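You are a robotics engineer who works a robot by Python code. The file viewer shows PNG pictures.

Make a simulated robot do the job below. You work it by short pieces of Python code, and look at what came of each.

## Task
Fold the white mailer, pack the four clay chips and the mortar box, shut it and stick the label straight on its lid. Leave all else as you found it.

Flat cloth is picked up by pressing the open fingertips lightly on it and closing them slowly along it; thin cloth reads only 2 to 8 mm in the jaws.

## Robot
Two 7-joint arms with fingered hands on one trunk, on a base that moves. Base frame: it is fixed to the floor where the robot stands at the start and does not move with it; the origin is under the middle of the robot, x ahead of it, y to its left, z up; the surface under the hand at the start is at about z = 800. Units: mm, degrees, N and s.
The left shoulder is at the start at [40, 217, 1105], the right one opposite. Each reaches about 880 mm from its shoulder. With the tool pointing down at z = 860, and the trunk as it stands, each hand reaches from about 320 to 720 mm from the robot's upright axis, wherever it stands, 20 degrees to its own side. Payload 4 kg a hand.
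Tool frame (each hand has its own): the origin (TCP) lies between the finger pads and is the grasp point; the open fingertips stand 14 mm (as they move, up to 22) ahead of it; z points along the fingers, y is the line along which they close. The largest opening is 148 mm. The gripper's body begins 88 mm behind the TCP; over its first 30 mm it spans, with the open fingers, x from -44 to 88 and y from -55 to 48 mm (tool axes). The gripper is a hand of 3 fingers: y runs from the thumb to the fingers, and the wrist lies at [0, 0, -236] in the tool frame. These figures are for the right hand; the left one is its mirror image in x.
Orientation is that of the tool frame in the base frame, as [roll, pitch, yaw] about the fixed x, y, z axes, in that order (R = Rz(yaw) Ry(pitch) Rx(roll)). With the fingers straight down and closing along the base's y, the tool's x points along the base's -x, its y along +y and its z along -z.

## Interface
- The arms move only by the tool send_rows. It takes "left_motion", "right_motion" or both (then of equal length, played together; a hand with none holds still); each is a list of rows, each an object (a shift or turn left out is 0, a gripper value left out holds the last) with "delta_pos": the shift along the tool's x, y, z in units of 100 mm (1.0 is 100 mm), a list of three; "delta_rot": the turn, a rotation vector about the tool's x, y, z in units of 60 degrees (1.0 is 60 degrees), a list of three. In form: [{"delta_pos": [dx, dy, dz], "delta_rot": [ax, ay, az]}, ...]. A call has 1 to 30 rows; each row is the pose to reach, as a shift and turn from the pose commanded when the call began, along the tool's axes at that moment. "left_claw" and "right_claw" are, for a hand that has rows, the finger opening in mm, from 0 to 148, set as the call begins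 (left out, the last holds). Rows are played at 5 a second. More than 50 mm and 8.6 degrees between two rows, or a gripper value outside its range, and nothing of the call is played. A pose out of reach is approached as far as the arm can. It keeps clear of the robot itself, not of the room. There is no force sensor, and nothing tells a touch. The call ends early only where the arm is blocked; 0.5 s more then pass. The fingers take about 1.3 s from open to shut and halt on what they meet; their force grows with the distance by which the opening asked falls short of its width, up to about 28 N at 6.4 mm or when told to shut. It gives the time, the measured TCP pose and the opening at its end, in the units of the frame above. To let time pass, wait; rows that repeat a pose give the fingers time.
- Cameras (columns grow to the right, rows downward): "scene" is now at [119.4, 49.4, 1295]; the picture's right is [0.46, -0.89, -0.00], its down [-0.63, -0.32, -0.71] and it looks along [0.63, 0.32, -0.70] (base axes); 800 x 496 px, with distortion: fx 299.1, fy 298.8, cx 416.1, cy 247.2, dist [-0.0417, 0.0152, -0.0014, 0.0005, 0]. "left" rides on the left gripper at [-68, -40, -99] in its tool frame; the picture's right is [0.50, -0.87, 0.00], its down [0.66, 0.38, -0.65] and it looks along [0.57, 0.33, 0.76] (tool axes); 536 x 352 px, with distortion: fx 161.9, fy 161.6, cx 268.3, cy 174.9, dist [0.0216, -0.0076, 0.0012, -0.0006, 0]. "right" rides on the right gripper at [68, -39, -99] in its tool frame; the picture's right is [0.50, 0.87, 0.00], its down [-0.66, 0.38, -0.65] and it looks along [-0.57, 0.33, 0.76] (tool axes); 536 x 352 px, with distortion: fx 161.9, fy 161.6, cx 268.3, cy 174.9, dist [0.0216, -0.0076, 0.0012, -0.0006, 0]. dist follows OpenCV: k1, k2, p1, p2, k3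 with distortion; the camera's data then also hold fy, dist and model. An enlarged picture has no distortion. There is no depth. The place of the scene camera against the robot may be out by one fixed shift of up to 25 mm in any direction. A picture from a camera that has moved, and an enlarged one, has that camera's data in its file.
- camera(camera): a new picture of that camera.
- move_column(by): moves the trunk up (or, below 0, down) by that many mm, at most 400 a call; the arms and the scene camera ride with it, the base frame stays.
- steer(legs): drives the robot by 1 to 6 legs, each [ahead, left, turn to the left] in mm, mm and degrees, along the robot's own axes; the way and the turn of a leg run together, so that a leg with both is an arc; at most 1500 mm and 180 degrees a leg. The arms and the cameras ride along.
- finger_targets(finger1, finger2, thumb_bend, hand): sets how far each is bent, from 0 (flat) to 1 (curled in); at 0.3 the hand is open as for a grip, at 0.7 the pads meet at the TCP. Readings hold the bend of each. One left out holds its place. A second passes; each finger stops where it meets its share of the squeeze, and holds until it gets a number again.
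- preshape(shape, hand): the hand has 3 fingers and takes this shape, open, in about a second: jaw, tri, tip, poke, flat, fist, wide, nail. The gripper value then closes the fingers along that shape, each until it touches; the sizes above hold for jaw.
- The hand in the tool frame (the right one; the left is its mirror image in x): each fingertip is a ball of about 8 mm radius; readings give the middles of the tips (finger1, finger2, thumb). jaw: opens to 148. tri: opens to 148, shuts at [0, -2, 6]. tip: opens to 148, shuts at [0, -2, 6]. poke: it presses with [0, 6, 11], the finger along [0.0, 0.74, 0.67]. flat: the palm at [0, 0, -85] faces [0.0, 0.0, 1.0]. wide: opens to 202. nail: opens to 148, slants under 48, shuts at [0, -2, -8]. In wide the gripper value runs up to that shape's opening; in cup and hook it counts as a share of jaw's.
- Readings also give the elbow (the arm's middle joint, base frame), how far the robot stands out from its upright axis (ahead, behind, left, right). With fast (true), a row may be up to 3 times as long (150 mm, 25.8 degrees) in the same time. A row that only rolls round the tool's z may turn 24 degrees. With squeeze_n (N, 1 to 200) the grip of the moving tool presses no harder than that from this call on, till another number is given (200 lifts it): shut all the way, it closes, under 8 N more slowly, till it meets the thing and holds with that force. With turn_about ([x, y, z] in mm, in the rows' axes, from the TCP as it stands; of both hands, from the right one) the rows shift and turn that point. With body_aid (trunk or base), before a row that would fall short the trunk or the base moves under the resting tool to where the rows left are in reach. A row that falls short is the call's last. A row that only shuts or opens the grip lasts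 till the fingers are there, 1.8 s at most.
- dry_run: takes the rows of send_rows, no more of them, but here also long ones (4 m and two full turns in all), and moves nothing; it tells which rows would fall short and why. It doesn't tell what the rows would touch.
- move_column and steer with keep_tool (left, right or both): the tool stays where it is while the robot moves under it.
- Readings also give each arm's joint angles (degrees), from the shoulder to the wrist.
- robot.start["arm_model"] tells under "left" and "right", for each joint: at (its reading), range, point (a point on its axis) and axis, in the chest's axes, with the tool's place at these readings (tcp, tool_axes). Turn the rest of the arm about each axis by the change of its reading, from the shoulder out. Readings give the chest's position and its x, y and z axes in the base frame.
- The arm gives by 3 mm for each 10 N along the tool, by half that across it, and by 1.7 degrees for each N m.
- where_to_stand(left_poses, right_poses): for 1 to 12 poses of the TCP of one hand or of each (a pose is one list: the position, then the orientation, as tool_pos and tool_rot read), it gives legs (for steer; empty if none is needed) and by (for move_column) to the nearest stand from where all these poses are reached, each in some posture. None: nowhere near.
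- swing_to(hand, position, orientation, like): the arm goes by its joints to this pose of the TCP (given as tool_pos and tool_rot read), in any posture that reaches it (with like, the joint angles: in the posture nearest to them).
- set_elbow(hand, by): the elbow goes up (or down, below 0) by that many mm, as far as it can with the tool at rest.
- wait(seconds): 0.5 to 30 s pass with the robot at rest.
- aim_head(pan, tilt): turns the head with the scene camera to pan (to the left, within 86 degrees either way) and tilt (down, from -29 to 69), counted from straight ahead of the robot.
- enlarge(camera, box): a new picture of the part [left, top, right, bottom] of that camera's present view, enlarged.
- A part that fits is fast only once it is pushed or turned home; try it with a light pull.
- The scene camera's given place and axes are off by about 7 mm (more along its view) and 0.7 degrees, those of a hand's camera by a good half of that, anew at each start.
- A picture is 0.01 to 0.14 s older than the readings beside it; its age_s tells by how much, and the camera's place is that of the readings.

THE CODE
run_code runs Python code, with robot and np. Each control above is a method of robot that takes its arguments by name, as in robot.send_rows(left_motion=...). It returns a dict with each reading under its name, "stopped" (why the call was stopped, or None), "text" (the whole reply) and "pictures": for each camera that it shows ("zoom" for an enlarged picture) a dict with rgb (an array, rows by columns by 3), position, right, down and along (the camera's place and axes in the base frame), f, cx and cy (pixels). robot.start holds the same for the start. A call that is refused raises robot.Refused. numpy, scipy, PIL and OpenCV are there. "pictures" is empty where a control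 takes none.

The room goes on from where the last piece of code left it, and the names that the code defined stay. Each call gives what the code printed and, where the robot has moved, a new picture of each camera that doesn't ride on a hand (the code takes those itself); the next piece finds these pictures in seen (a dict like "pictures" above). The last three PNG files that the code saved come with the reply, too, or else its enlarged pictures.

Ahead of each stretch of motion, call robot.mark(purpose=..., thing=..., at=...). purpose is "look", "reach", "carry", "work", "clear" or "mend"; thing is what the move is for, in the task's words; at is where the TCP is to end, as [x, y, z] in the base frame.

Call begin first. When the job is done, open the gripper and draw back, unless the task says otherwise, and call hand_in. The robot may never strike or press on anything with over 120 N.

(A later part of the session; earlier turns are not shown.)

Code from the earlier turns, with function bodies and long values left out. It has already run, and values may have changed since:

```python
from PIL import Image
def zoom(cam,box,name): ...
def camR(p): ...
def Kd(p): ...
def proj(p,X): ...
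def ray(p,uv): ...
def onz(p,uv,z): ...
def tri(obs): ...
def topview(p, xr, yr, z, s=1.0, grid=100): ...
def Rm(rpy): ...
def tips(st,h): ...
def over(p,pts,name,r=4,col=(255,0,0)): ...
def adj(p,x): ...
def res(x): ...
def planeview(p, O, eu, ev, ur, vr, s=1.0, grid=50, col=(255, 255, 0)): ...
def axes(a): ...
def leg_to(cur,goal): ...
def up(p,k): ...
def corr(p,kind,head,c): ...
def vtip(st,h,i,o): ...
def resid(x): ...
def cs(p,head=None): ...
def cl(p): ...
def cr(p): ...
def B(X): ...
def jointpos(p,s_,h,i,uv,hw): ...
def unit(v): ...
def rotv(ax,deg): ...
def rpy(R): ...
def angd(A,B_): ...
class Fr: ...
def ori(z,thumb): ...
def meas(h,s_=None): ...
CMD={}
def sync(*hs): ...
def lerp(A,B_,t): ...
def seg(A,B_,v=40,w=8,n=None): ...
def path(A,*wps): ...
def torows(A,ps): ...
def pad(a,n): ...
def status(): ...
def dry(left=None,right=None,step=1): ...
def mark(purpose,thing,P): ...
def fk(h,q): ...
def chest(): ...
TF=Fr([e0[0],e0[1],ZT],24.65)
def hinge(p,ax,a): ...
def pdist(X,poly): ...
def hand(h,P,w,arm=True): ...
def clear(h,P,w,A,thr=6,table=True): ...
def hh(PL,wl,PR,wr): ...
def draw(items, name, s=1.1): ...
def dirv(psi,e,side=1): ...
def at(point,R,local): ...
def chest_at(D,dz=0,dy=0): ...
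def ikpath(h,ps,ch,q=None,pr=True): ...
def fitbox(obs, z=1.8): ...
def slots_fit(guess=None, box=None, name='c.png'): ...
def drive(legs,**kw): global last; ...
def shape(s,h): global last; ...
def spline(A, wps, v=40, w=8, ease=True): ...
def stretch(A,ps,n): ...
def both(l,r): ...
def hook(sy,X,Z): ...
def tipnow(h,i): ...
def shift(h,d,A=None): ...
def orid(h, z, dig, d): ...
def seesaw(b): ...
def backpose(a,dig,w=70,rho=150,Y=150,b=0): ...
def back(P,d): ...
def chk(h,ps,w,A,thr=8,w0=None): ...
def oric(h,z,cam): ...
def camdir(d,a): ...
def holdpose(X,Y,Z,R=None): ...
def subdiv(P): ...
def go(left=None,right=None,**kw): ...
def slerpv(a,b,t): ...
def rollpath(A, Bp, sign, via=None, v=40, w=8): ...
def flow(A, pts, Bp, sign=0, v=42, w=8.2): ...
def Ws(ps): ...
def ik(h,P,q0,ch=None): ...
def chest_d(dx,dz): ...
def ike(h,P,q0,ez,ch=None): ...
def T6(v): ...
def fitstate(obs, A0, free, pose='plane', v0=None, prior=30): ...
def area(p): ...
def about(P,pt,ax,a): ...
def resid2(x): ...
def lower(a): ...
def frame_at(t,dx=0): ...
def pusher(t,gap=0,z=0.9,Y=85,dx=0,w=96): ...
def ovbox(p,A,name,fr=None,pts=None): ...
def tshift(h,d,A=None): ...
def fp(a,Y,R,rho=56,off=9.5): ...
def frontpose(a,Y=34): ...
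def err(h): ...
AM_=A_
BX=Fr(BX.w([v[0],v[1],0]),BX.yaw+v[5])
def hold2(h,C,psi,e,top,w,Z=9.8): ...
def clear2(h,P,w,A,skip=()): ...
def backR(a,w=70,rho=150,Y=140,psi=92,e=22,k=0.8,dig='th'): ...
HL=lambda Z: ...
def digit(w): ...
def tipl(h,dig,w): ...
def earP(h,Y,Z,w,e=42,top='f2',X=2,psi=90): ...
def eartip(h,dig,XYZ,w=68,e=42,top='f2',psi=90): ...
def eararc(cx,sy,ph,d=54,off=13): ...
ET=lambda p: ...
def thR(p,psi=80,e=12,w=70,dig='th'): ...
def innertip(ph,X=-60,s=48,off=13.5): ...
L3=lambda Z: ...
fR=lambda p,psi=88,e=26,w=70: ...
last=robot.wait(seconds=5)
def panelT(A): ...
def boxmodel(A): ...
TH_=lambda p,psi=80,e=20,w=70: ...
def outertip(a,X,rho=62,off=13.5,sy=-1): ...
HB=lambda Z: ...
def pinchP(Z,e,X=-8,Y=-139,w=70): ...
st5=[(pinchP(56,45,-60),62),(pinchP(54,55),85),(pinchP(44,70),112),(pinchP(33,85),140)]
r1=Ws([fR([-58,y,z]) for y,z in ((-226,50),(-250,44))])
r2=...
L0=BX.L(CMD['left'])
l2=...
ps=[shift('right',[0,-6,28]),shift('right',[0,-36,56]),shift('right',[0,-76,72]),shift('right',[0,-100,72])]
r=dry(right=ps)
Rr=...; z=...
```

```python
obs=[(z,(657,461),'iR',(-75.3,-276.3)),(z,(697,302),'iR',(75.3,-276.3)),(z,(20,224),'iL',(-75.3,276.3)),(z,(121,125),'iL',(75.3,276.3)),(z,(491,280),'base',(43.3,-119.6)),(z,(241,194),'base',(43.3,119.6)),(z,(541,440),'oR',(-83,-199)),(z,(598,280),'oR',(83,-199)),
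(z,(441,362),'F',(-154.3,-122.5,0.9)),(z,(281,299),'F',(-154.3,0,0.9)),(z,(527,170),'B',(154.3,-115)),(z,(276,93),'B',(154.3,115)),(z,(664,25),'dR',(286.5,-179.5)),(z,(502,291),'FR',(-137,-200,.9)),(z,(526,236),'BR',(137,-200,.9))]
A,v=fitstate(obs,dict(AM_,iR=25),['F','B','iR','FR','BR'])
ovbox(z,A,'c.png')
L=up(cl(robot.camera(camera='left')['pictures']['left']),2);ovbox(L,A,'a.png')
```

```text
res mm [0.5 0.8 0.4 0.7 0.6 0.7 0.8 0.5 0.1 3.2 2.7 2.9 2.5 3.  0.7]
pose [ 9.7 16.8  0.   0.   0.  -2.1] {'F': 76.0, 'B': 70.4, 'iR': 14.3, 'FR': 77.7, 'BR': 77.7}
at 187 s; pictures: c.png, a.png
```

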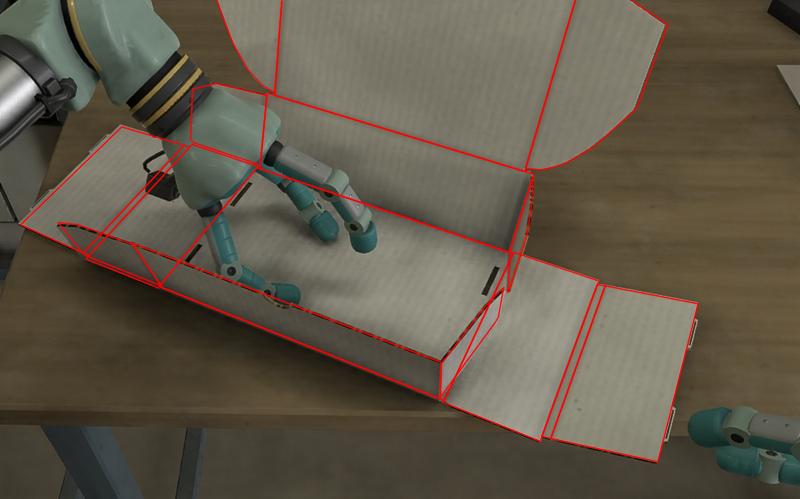

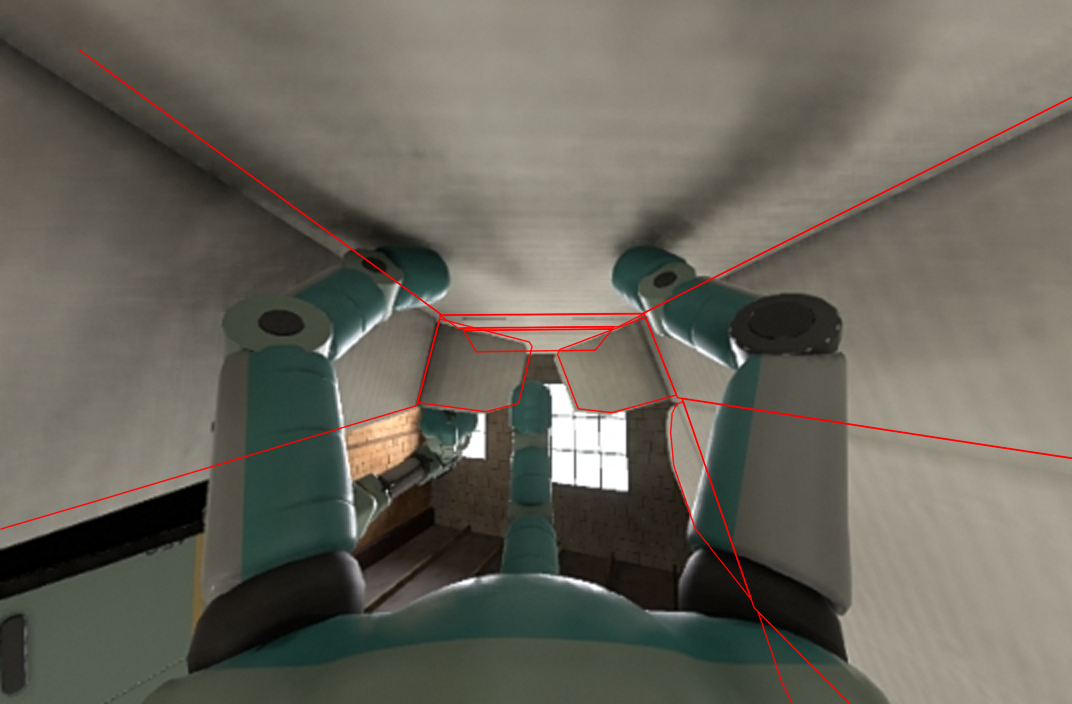

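```python
BX=Fr(BX.w([v[0],v[1],0]),BX.yaw+v[5]);AM_.update(F=76,B=71,iR=14,FR=78,BR=78)
print(TF.l(BX.w([0,0,0])),BX.yaw-TF.yaw, 'left hold',BX.l(tips(last,'left')).round(1))
AL=np.linspace(0,90,8)
def up4f(psi0=80):
    return [TH_(outertip(a,np.interp(a,[0,25],[-75,-68]),np.interp(a,[0,20,55,90],[87,80,62,56])),np.interp(a,[0,90],[psi0,88]),np.interp(a,[0,90],[20,32])) for a in AL]
up4=up4f()
for P,a in zip(up4,AL): print(round(a),clear('right',P,70,dict(AM_,oR=a,FR=max(78,a),BR=max(76,a)),14))
c0,Rc0=chest()
for b,l,dz in ((0,0,0),(0,130,0),(30,130,0),(20,170,0),(20,130,60)):
    ch=(c0+TF.R@[-b,l,dz],Rc0);print(b,l,dz,'left',ik('left',CMD['left'],last['left_joint angles'],ch)[0].round())
    q=np.array([50,70,-70,120,-90,30,60.]);o=[]
    for P in Ws([TH_([-108,-215,-14])]+up4[::3]+[p for p,_ in st5][::3]):
        q,e=ike('right',P,q,200+dz,ch);o.append(q.round().astype(int).tolist())
    print('  ',o)
```

```text
[139.71  13.51   0.  ] -24.80223416293168 left hold [[-49.3  18.9  15. ]
 [-11.2 -24.2  61.6]
 [ 25.7  22.9  16.8]]
0 {'oR': ('thT', 10.3), 'sR': ('thT', 7.9), 'iR': ('thp', 2.6), 'table': ('thT', 9.6)}
13 {'oR': ('thT', 7.4), 'sR': ('thT', 6.4), 'iR': ('thT', 6.4), 'table': ('thT', 6.2)}
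26 {'oR': ('thT', 5.1), 'sR': ('thT', 5.1), 'iR': ('thT', 6.3)}
39 {'oR': ('thT', 4.6), 'sR': ('thT', 4.9), 'iR': ('thT', 8.6)}
51 {'oR': ('thT', 4.6), 'sR': ('thT', 7.6), 'iR': ('thd', 12.5)}
64 {'oR': ('thT', 4.6), 'sR': ('thT', 9.8)}
77 {'oR': ('thT', 4.6), 'sR': ('thT', 11.3)}
90 {'FR': ('thT', 7.8), 'oR': ('thT', 4.6), 'sR': ('thT', 13.0)}
0 0 0 left [  67.   17.  -60.   56. -110.  107.    6.]
   [[51, 69, -105, 140, -35, -31, 39], [48, 70, -96, 135, -31, -22, 35], [48, 68, -79, 140, 32, -28, -15], [57, 60, -77, 139, 54, -41, -21], [62, 51, -68, 128, 88, -65, -33], [70, 25, -65, 99, 120, -129, -11]]
0 130 0 left [  70.    1.  -64.   45. -108.   98.   13.]
   [[-34, 82, -12, 128, -164, -13, 160], [-9, 84, -34, 123, -164, -16, 165], [110, 84, -147, 128, -164, -10, 172], [114, 75, -147, 131, -162, -1, 172], [45, 67, -47, 122, -107, 66, 82], [65, 42, -59, 102, -151, 129, 63]]
30 130 0 left [  77.  -11.  -63.   12. -109.  105.   -9.]
   [[-23, 75, -13, 124, -41, 16, 24], [-10, 76, -23, 119, -38, 20, 22], [0, 75, -19, 124, -78, 31, 63], [25, 72, -37, 125, -94, 41, 80], [49, 63, -49, 115, -107, 68, 78], [66, 38, -58, 94, -153, 129, 58]]
20 170 0 left [ 78. -15. -73.  11. -97. 100.  -5.]
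   [[-39, 72, 6, 120, -42, 28, 18], [-27, 74, -3, 115, -40, 30, 17], [-17, 74, 1, 120, -69, 39, 49], [7, 74, -17, 123, -85, 46, 66], [41, 67, -39, 114, -103, 71, 70], [64, 44, -55, 96, -152, 129, 54]]
20 130 60 left [  72.  -11.  -69.   11. -101.   98.  -10.]
   [[-1, 76, -48, 117, 12, 18, -35], [12, 76, -58, 112, 7, 21, -28], [8, 76, -40, 119, -58, 20, 42], [28, 73, -52, 122, -89, 28, 73], [48, 65, -61, 114, -104, 54, 79], [67, 41, -70, 95, -141, 110, 70]]
at 187 s; pictures: none, as the robot has not moved
```

```python
sync('right')
mark('mend','white mailer: stand so that the right arm has room at the right wall',CMD['right'][0]+TF.R@[0,110,0])
drive([[0,110,0]],keep_tool='left');status()
print(BX.l(tips(last,'right')).round(1))
z=cs(zoom('scene',[360,130,660,330],'b.png'));ovbox(z,AM_,'c.png')
Rr=up(cr(robot.camera(camera='right')['pictures']['right']),2);ovbox(Rr,AM_,'a.png')
```

```text
t 190.3 robot [-425.7  105.8    0. ] 1.05
left box [-10.7  10.1  32.7] err [-0.8  3.2  4.3] rot err 0.4 open 70.9 q [  68.    4.  -59.   51. -114.  102.   14.] elb [-298.  213.  183.]
right box [-156.8 -199.7   76.1] err [ 3.9 -0.3 -1.2] rot err 0.2 open 70.2 q [-60.  81.  23. 143.  51.  -3. -54.] elb [-282. -664.  261.]
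[[-193.1 -194.    53.4]
 [-153.1 -179.5  114.4]
 [-121.7 -208.9   53.6]]
at 190 s; pictures: scene, b.png, c.png, a.png
```

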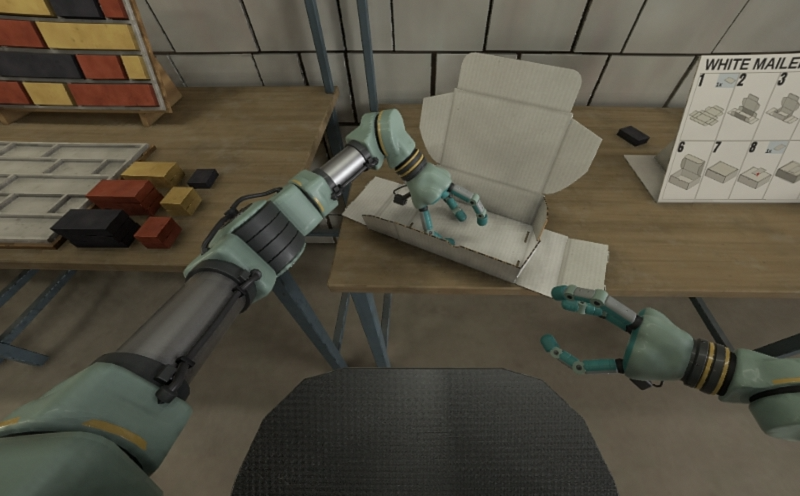

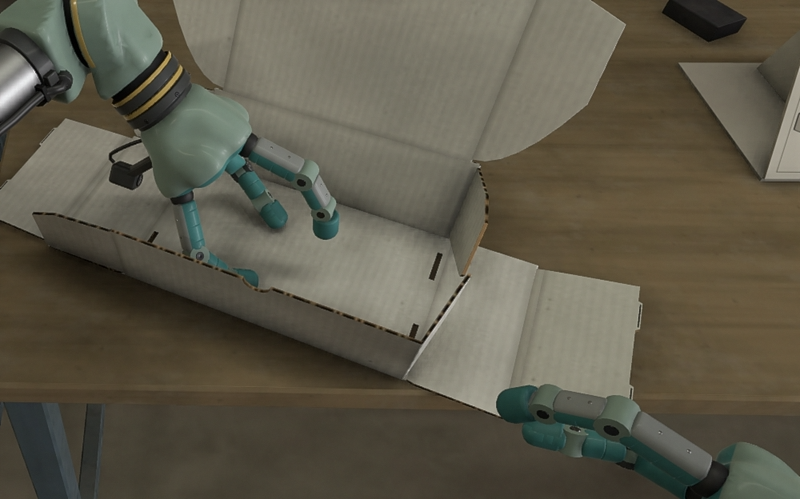

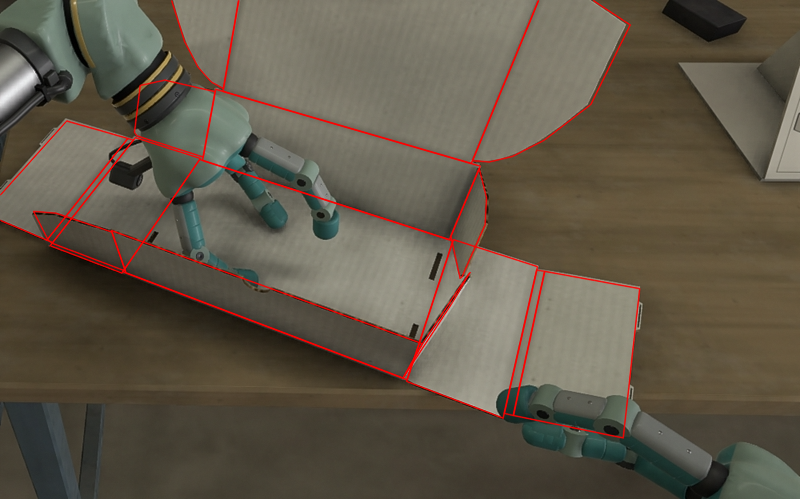

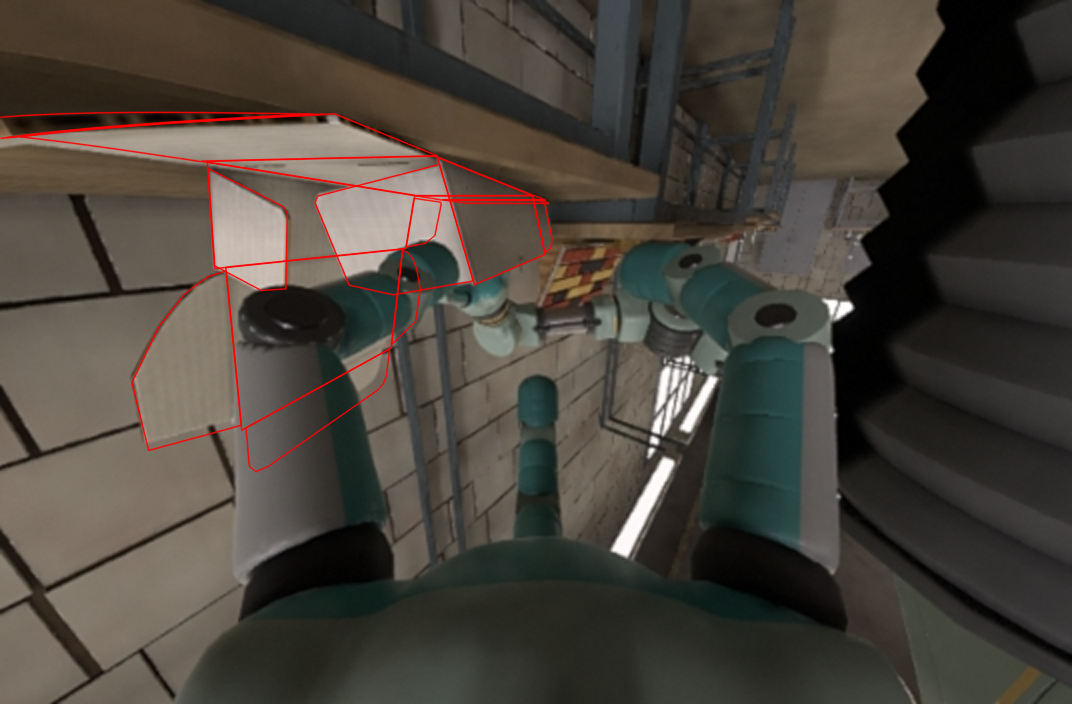

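```python
sync('right')
Pin=TH_([-77,-208,-17],77,18)
rp=spline(CMD['right'],Ws([TH_([-118,-209,15],75,19),TH_([-108,-208,-17],76,18),Pin]),v=26)
chk('right',rp,70,AM_,thr=15)
def up4f(psi0=77):
    return [TH_(outertip(a,np.interp(a,[0,12,30],[-77,-77,-68]),np.interp(a,[0,20,55,90],[82,77,62,56])),np.interp(a,[0,90],[psi0,84]),np.interp(a,[0,90],[18,30])) for a in AL]
up4=up4f()
for P,a in zip(up4,AL): print(round(a),clear('right',P,70,dict(AM_,oR=a,FR=max(78,a),BR=max(76,a)),14))
r=dry(right=rp+Ws(up4))
if 'every row' in r['text']:
    mark('reach','white mailer: right outer wall, under its overhanging corner',rp[-1])
    go(left=[shift('left',[0,0,-2])],right=rp)
    print(BX.l(tips(last,'right')).round(1))
    z=cs(zoom('scene',[460,200,660,330],'b.png'));ovbox(z,AM_,'c.png')
    Rr=up(cr(robot.camera(camera='right')['pictures']['right']),2);ovbox(Rr,AM_,'a.png')
```

```text
right 5 rows {'oR': ('thT', 11.1, 4), 'sR': ('thT', 10.6, 4), 'iR': ('thp', 9.2, 4), 'table': ('thT', 9.5, 4)}
0 {'oR': ('thT', 7.1), 'sR': ('thT', 6.3), 'iR': ('thp', 5.5), 'table': ('thT', 9.3)}
13 {'oR': ('thT', 5.7), 'sR': ('thT', 5.5), 'iR': ('thT', 6.1), 'table': ('thT', 8.9)}
26 {'oR': ('thT', 4.6), 'sR': ('thT', 4.6), 'iR': ('thT', 6.9)}
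39 {'oR': ('thT', 4.6), 'sR': ('thT', 5.2), 'iR': ('thT', 9.3)}
51 {'oR': ('thT', 4.6), 'sR': ('thT', 7.7), 'iR': ('thd', 12.9)}
64 {'oR': ('thT', 4.6), 'sR': ('thT', 9.8)}
77 {'oR': ('thT', 4.6), 'sR': ('thT', 11.3)}
90 {'FR': ('thT', 7.8), 'oR': ('thT', 4.6), 'sR': ('thT', 13.0)}
every row is in reach
right fingertips at the last pose, as now bent (base frame): [[74.0, 432.0, 856.0], [114.0, 460.0, 912.0], [147.0, 424.0, 856.0]]
left box [-11.6  11.5  33.7] err [-1.6  4.6  7.3] rot err 0.4 open 70.2 q [  68.    4.  -59.   51. -114.  102.   14.] elb [-298.  214.  184.]
right box [-114.  -200.2    6.9] err [-0.9 -1.5  1.6] rot err 0.1 open 70.2 q [ -8.  80. -37. 127.  37.  10. -51.] elb [-252. -644.  225.]
[[-150.2 -193.1  -15.6]
 [-110.  -181.3   45.9]
 [ -79.  -209.2  -15.8]]
at 193 s; pictures: scene, b.png, c.png, a.png
```

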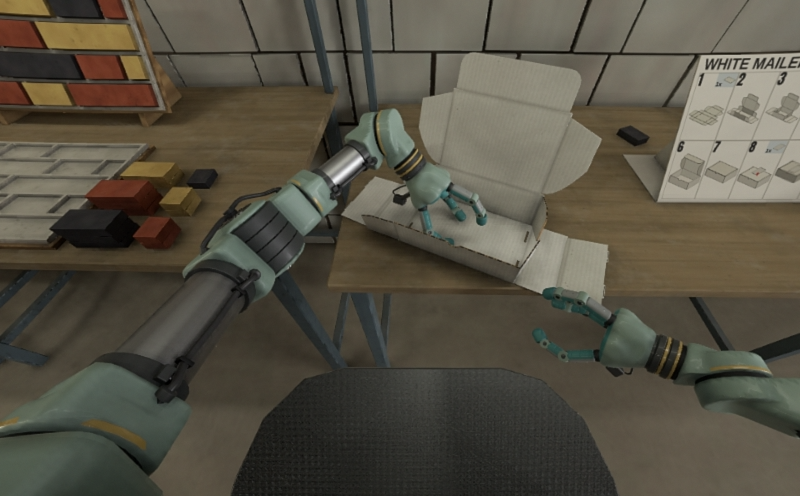

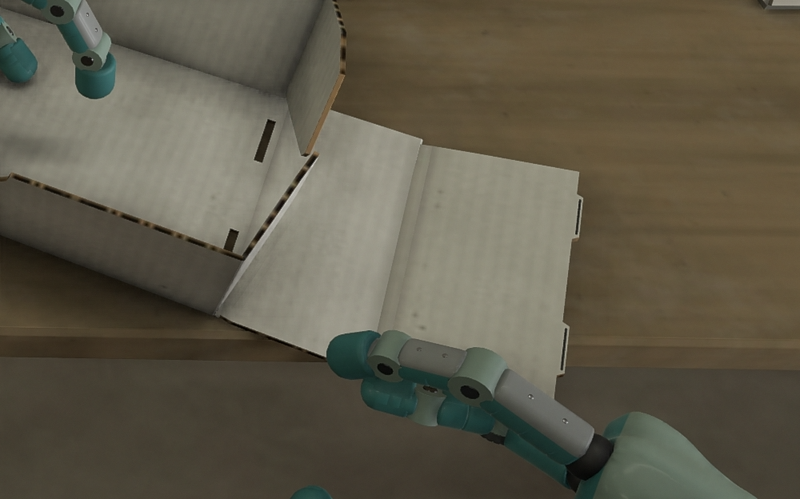

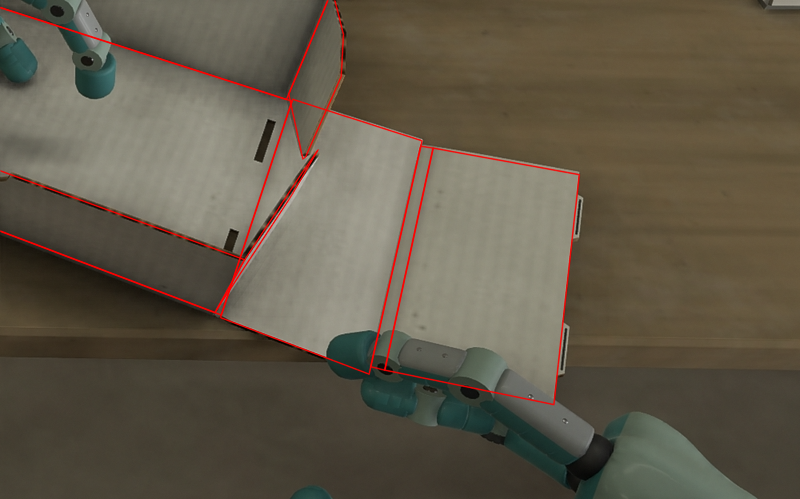

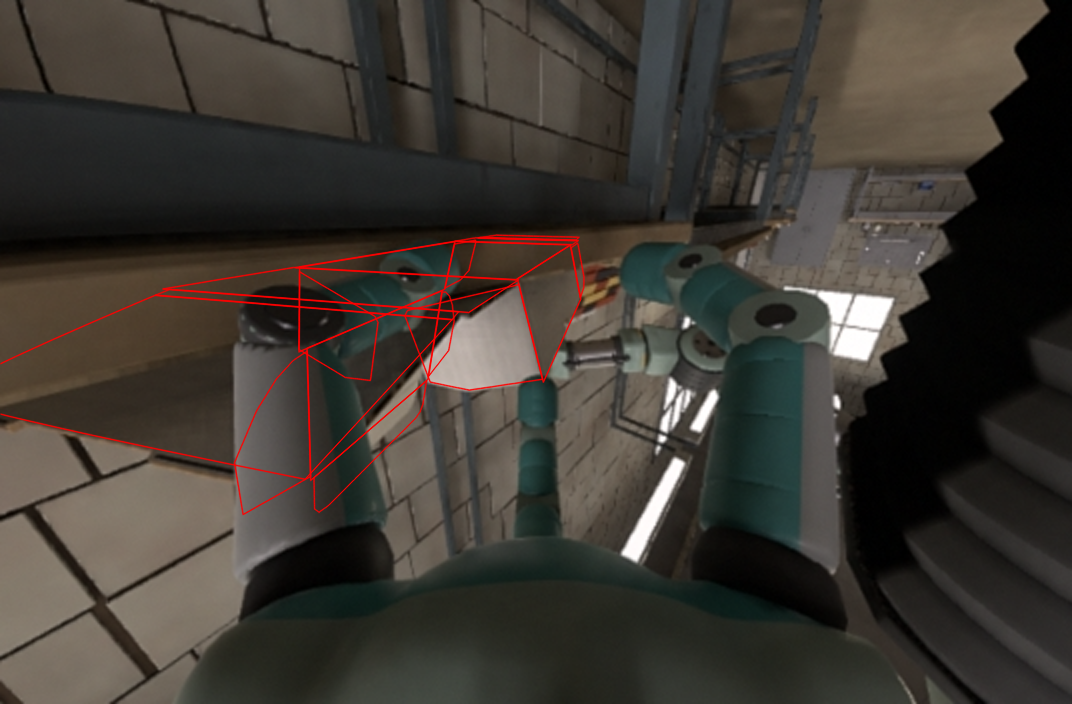

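```python
CMD['right']=shift('right',[-1.5,-1.2,1.2])
mark('work','white mailer: raise the right side wall',BX.W(up4[-1]))
go(right=Ws(up4[1:5]))
print(BX.l(tips(last,'right')).round(1))
A=dict(AM_,oR=51)
z=cs(zoom('scene',[440,170,660,330],'b.png'));ovbox(z,A,'c.png')
L=up(cl(robot.camera(camera='left')['pictures']['left']),2);ovbox(L,A,'a.png')
```

```text
left box [-9.4 12.9 33.6] err [0.6 6.  7.2] rot err 0.7 open 69.2 q [  68.    5.  -59.   52. -114.  102.   14.] elb [-297.  215.  184.]
right box [-102.9 -166.5   66.2] err [ 1.3 -0.   2. ] rot err 0.4 open 69.5 q [  90.   83. -124.  135.   24.   -3.  -17.] elb [-204. -623.  287.]
[[-139.9 -164.3   44.1]
 [ -99.3 -142.9  102.6]
 [ -67.9 -175.9   43.6]]
at 195 s; pictures: scene, b.png, c.png, a.png
```

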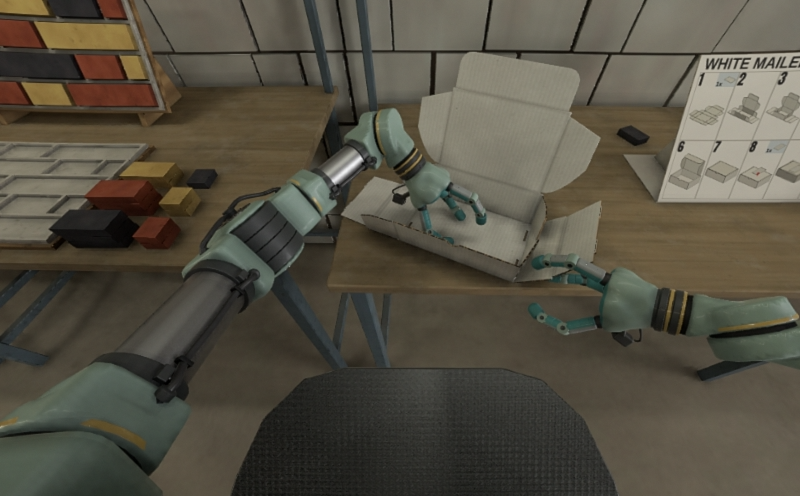

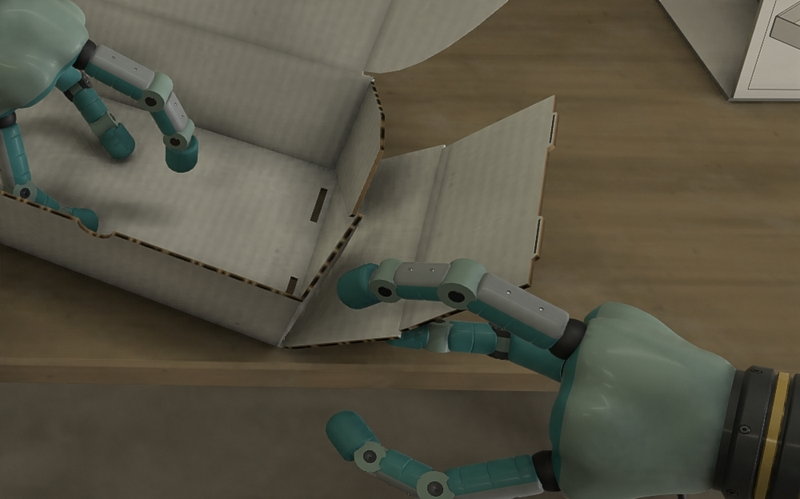

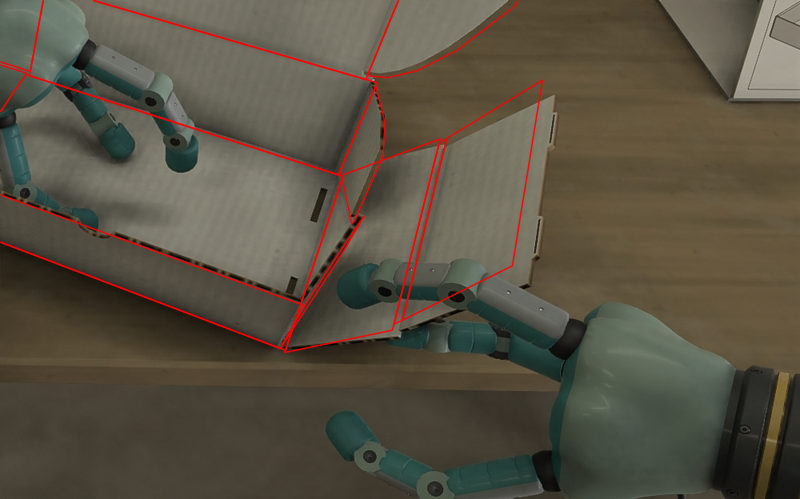

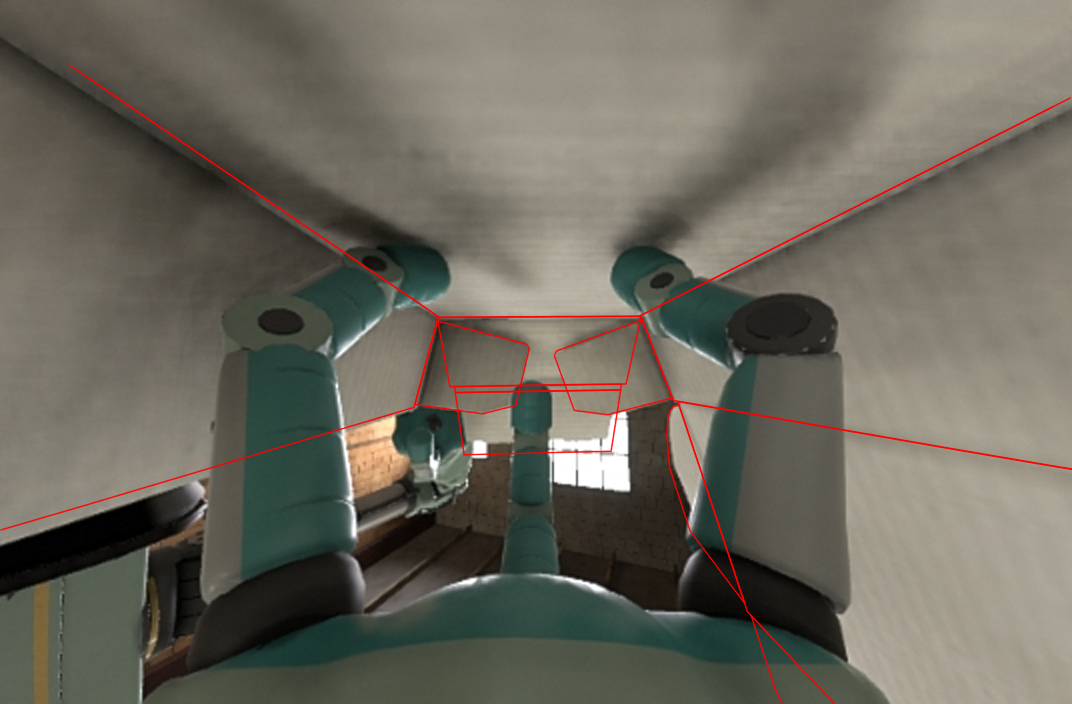

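```python
ps=[TH_(outertip(a,-68,rho,11),psi,e) for a,rho,psi,e in ((62,60,82,26),(75,58,83,28),(88,56,84,30))]
r=dry(right=Ws(ps))
if 'every row' in r['text']:
    go(right=Ws(ps))
    print(BX.l(tips(last,'right')).round(1))
    A=dict(AM_,oR=88,FR=88,BR=88)
    z=cs(zoom('scene',[440,150,660,310],'b.png'));ovbox(z,A,'c.png')
    L=up(cl(robot.camera(camera='left')['pictures']['left']),2);ovbox(L,A,'a.png')
```

```text
every row is in reach
right fingertips at the last pose, as now bent (base frame): [[75.0, 434.0, 855.0], [116.0, 462.0, 910.0], [149.0, 426.0, 855.0]]
left box [-9.6 12.7 33.3] err [0.4 5.8 6.9] rot err 0.6 open 69.9 q [  68.    5.  -59.   51. -114.  102.   14.] elb [-300.  217.  185.]
right box [-104.1 -130.    78.4] err [ 0.4 -0.8  0.3] rot err 0.3 open 70.0 q [ 106.   74. -135.  136.   33.  -10.  -15.] elb [-157. -582.  317.]
[[-141.4 -131.8   56.7]
 [-101.6 -103.2  112.7]
 [ -68.8 -139.3   56.2]]
at 197 s; pictures: scene, b.png, c.png, a.png
```

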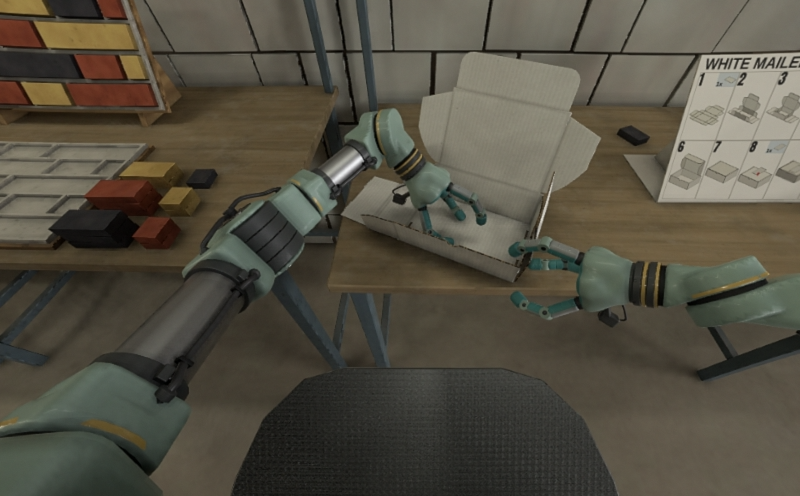

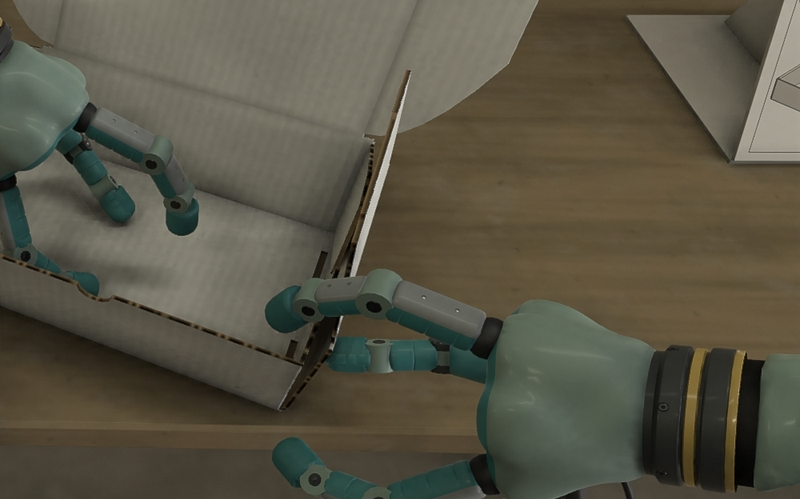

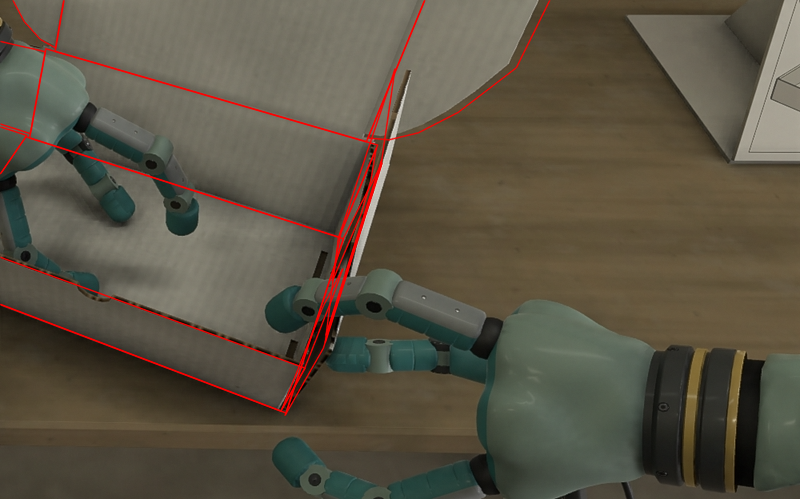

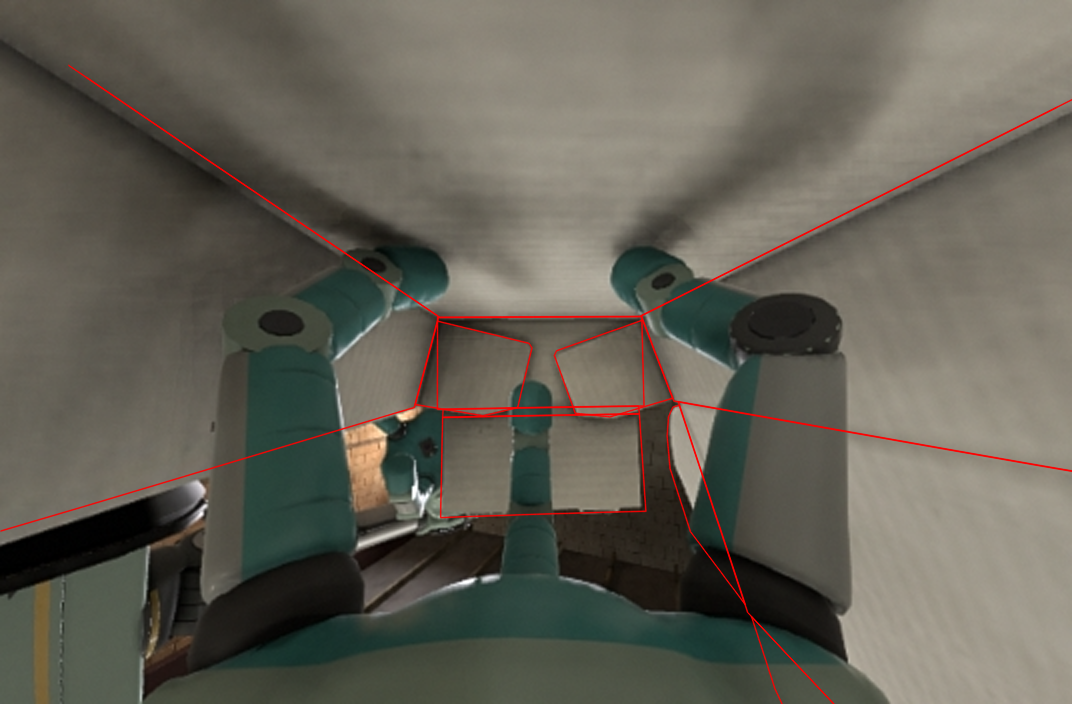

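```python
last=robot.wait(seconds=1.5)
ps=[TH_(p,psi,e) for p,psi,e in (([-68,-165,52],85,30),([-68,-195,47],86,31),([-68,-228,44],88,32),([-66,-258,42],90,33))]
r=dry(right=Ws(ps))
if 'every row' in r['text']:
    mark('reach','white mailer: get behind the right inner wall',BX.W(ps[-1]))
    go(right=Ws(ps))
    print(BX.l(tips(last,'right')).round(1))
    A=dict(AM_,oR=45)
    z=cs(zoom('scene',[400,130,660,310],'b.png'));ovbox(z,A,'c.png')
    Rr=up(cr(robot.camera(camera='right')['pictures']['right']),2);ovbox(Rr,A,'a.png')
```

```text
every row is in reach
right fingertips at the last pose, as now bent (base frame): [[77.0, 307.0, 840.0], [114.0, 342.0, 894.0], [151.0, 308.0, 840.0]]
left box [-9.8 12.4 33.5] err [0.2 5.5 7.1] rot err 0.5 open 70.2 q [  68.    4.  -58.   51. -114.  102.   13.] elb [-297.  216.  182.]
right box [-102.4 -249.4   63.4] err [0.9 1.9 0.1] rot err 0.2 open 70.2 q [ -37.   76.   23.  126.  130.  -49. -103.] elb [-289. -661.  225.]
[[-139.2 -256.2   41.9]
 [-102.7 -220.8   96.2]
 [ -64.7 -256.    42. ]]
at 203 s; pictures: scene, b.png, c.png, a.png
```

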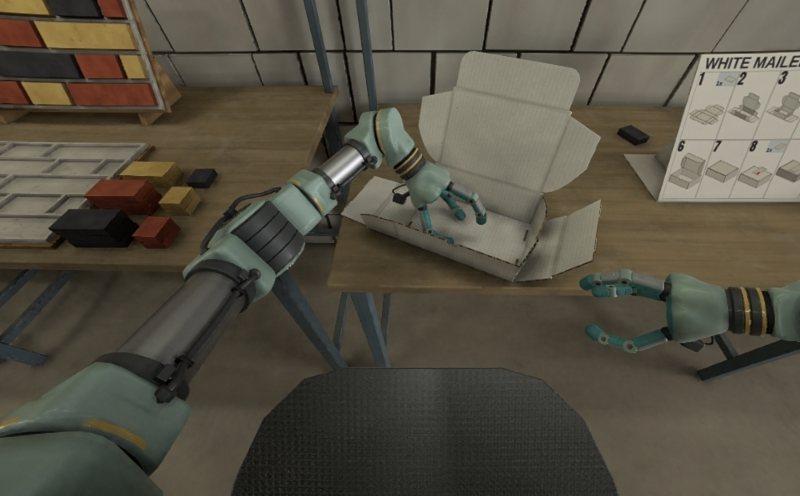

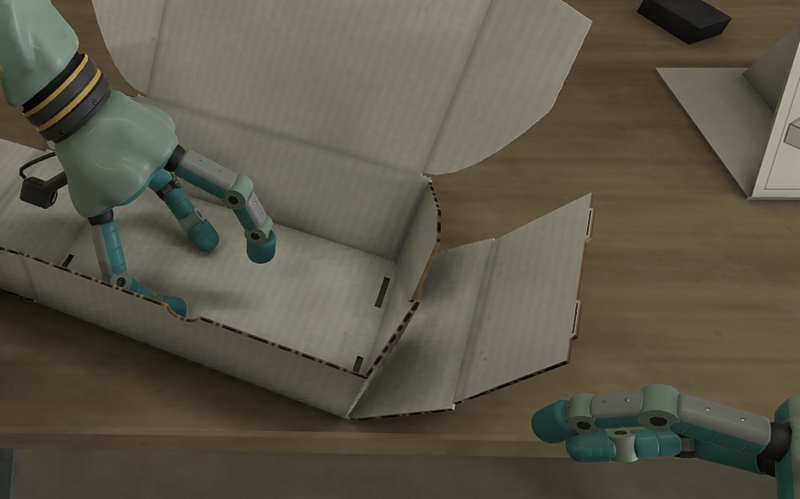

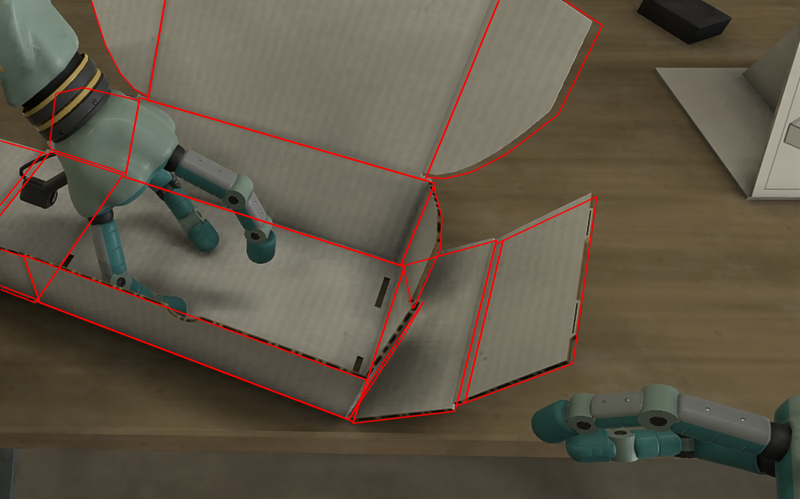

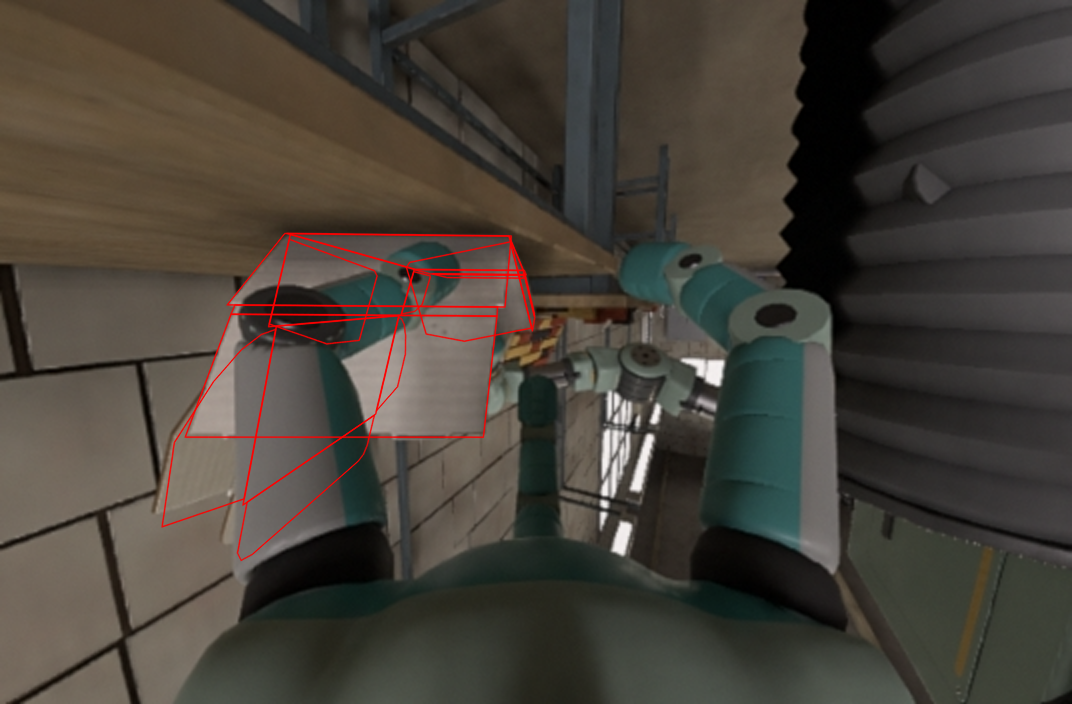

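```python
obs=[(z,(569,362),'iR',(-75.3,-276.3)),(z,(591,194),'iR',(75.3,-276.3)),(z,(382,292),'base',(43.3,-119.6)),(z,(454,408),'oR',(-83,-199)),(z,(494,239),'oR',(83,-199)),(z,(350,417),'base',(-83,-125.7)),
(z,(366,377),'F',(-154.3,-122.5,0.9)),(z,(182,312),'F',(-154.3,0,0.9)),(z,(424,175),'B',(154.3,-115)),(z,(144,96),'B',(154.3,115)),(z,(591,21),'dR',(286.5,-179.5)),(z,(417,303),'FR',(-137,-200,.9)),(z,(437,245),'BR',(137,-200,.9))]
Rr=up(cr(robot.camera(camera='right')['pictures']['right']),2)
A,v=fitstate(obs,dict(AM_,oR=45),['F','B','iR','oR','FR','BR','lid'])
ovbox(z,A,'c.png');ovbox(Rr,A,'a.png')
L=up(cl(robot.camera(camera='left')['pictures']['left']),2);ovbox(L,A,'b.png')
```

```text
res mm [1.1 0.8 0.7 0.7 0.5 0.5 0.4 0.2 3.6 1.5 3.5 4.7 0.7]
pose [2.2 3.3 0.  0.  0.  0.3] {'F': 75.0, 'B': 70.9, 'iR': 17.9, 'oR': 41.6, 'FR': 78.5, 'BR': 77.2, 'lid': 2.1}
at 203 s; pictures: c.png, a.png, b.png
```

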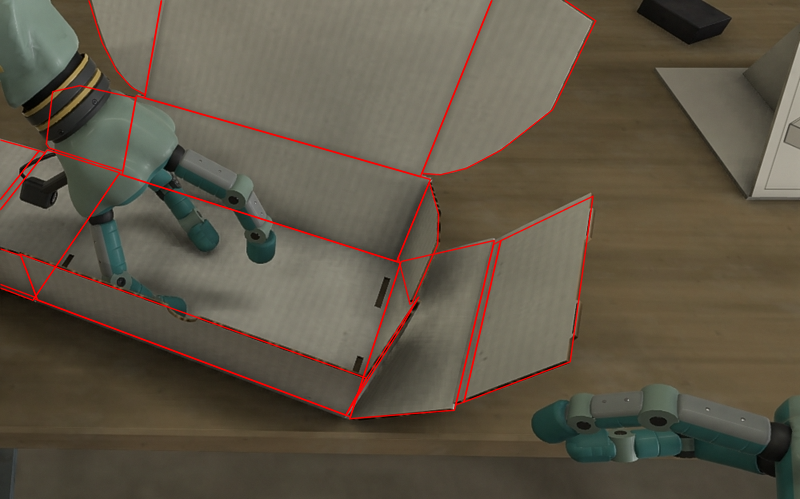

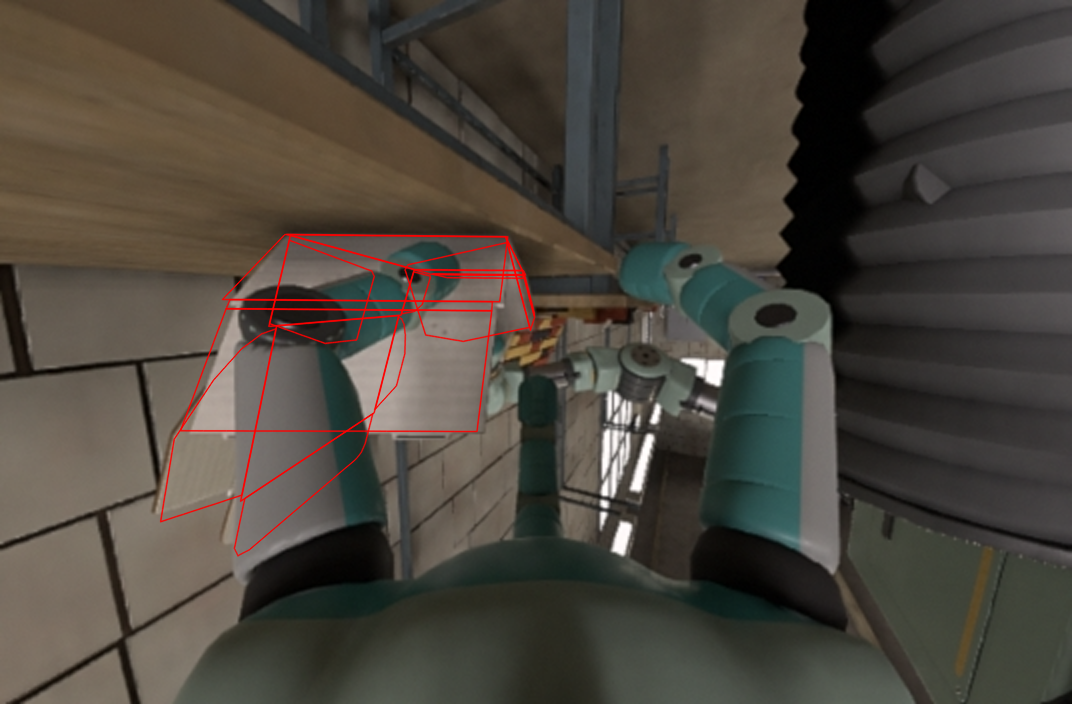

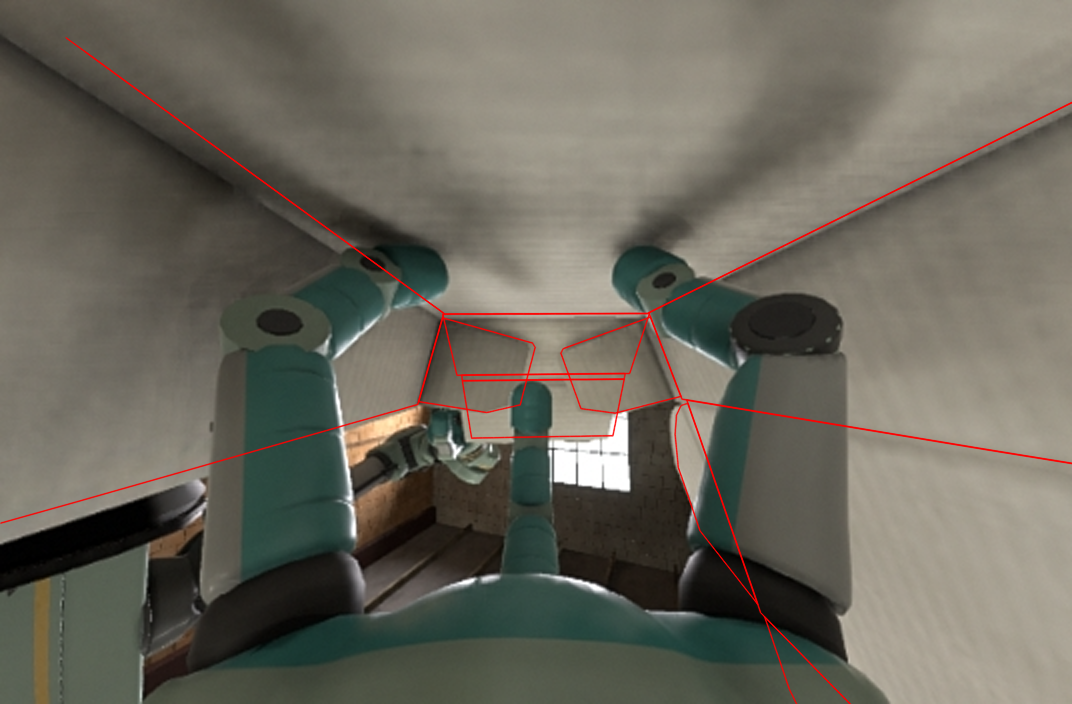

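```python
BX=Fr(BX.w([0.7,3.3,0]),BX.yaw+0.2);AM_.update(F=75,B=71,lid=2,oR=42,iR=17)
rp=spline(CMD['right'],Ws([pinchP(41,32,-70,-264),pinchP(41,31,-20,-256)]),v=36)
chk('right',rp,70,AM_,thr=15)
w5=spline(rp[-1],Ws([pinchP(43,29,-8,-225),pinchP(48,28,-8,-180),pinchP(52,30,-8,-139)]),v=22)
rest=Ws([pinchP(54,55),pinchP(44,70),pinchP(33,85)])
r=dry(right=rp+w5+spline(w5[-1],rest))
if 'every row' in r['text']:
    go(right=rp,show=False)
    mark('work','white mailer: right side wall up, inner wall rolled in',rest[-1])
    go(right=w5)
    print(BX.l(tips(last,'right')).round(1))
    A=dict(AM_,oR=88,FR=88,BR=88,iR=50)
    z=cs(zoom('scene',[440,150,660,310],'b.png'));ovbox(z,A,'c.png')
    L=up(cl(robot.camera(camera='left')['pictures']['left']),2);ovbox(L,A,'a.png')
```

```text
right 3 rows {'iR': ('f2d', 2.0, 2)}
every row is in reach
right fingertips at the last pose, as now bent (base frame): [[173.0, 429.0, 831.0], [210.0, 493.0, 837.0], [247.0, 429.0, 831.0]]
left box [-10.3   9.4  33.5] err [0.3 5.7 7.1] rot err 0.4 open 69.7 q [  68.    4.  -58.   51. -114.  102.   14.] elb [-296.  212.  185.]
right box [  -7.2 -131.4   74.6] err [0.8 2.  1. ] rot err 0.3 open 70.0 q [ 29.  59. -28. 110. 118. -62. -84.] elb [-181. -555.  143.]
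[[ -44.1 -137.2   52.8]
 [  -7.9 -104.1  108.8]
 [  30.4 -136.7   52.8]]
at 206 s; pictures: scene, b.png, c.png, a.png
```

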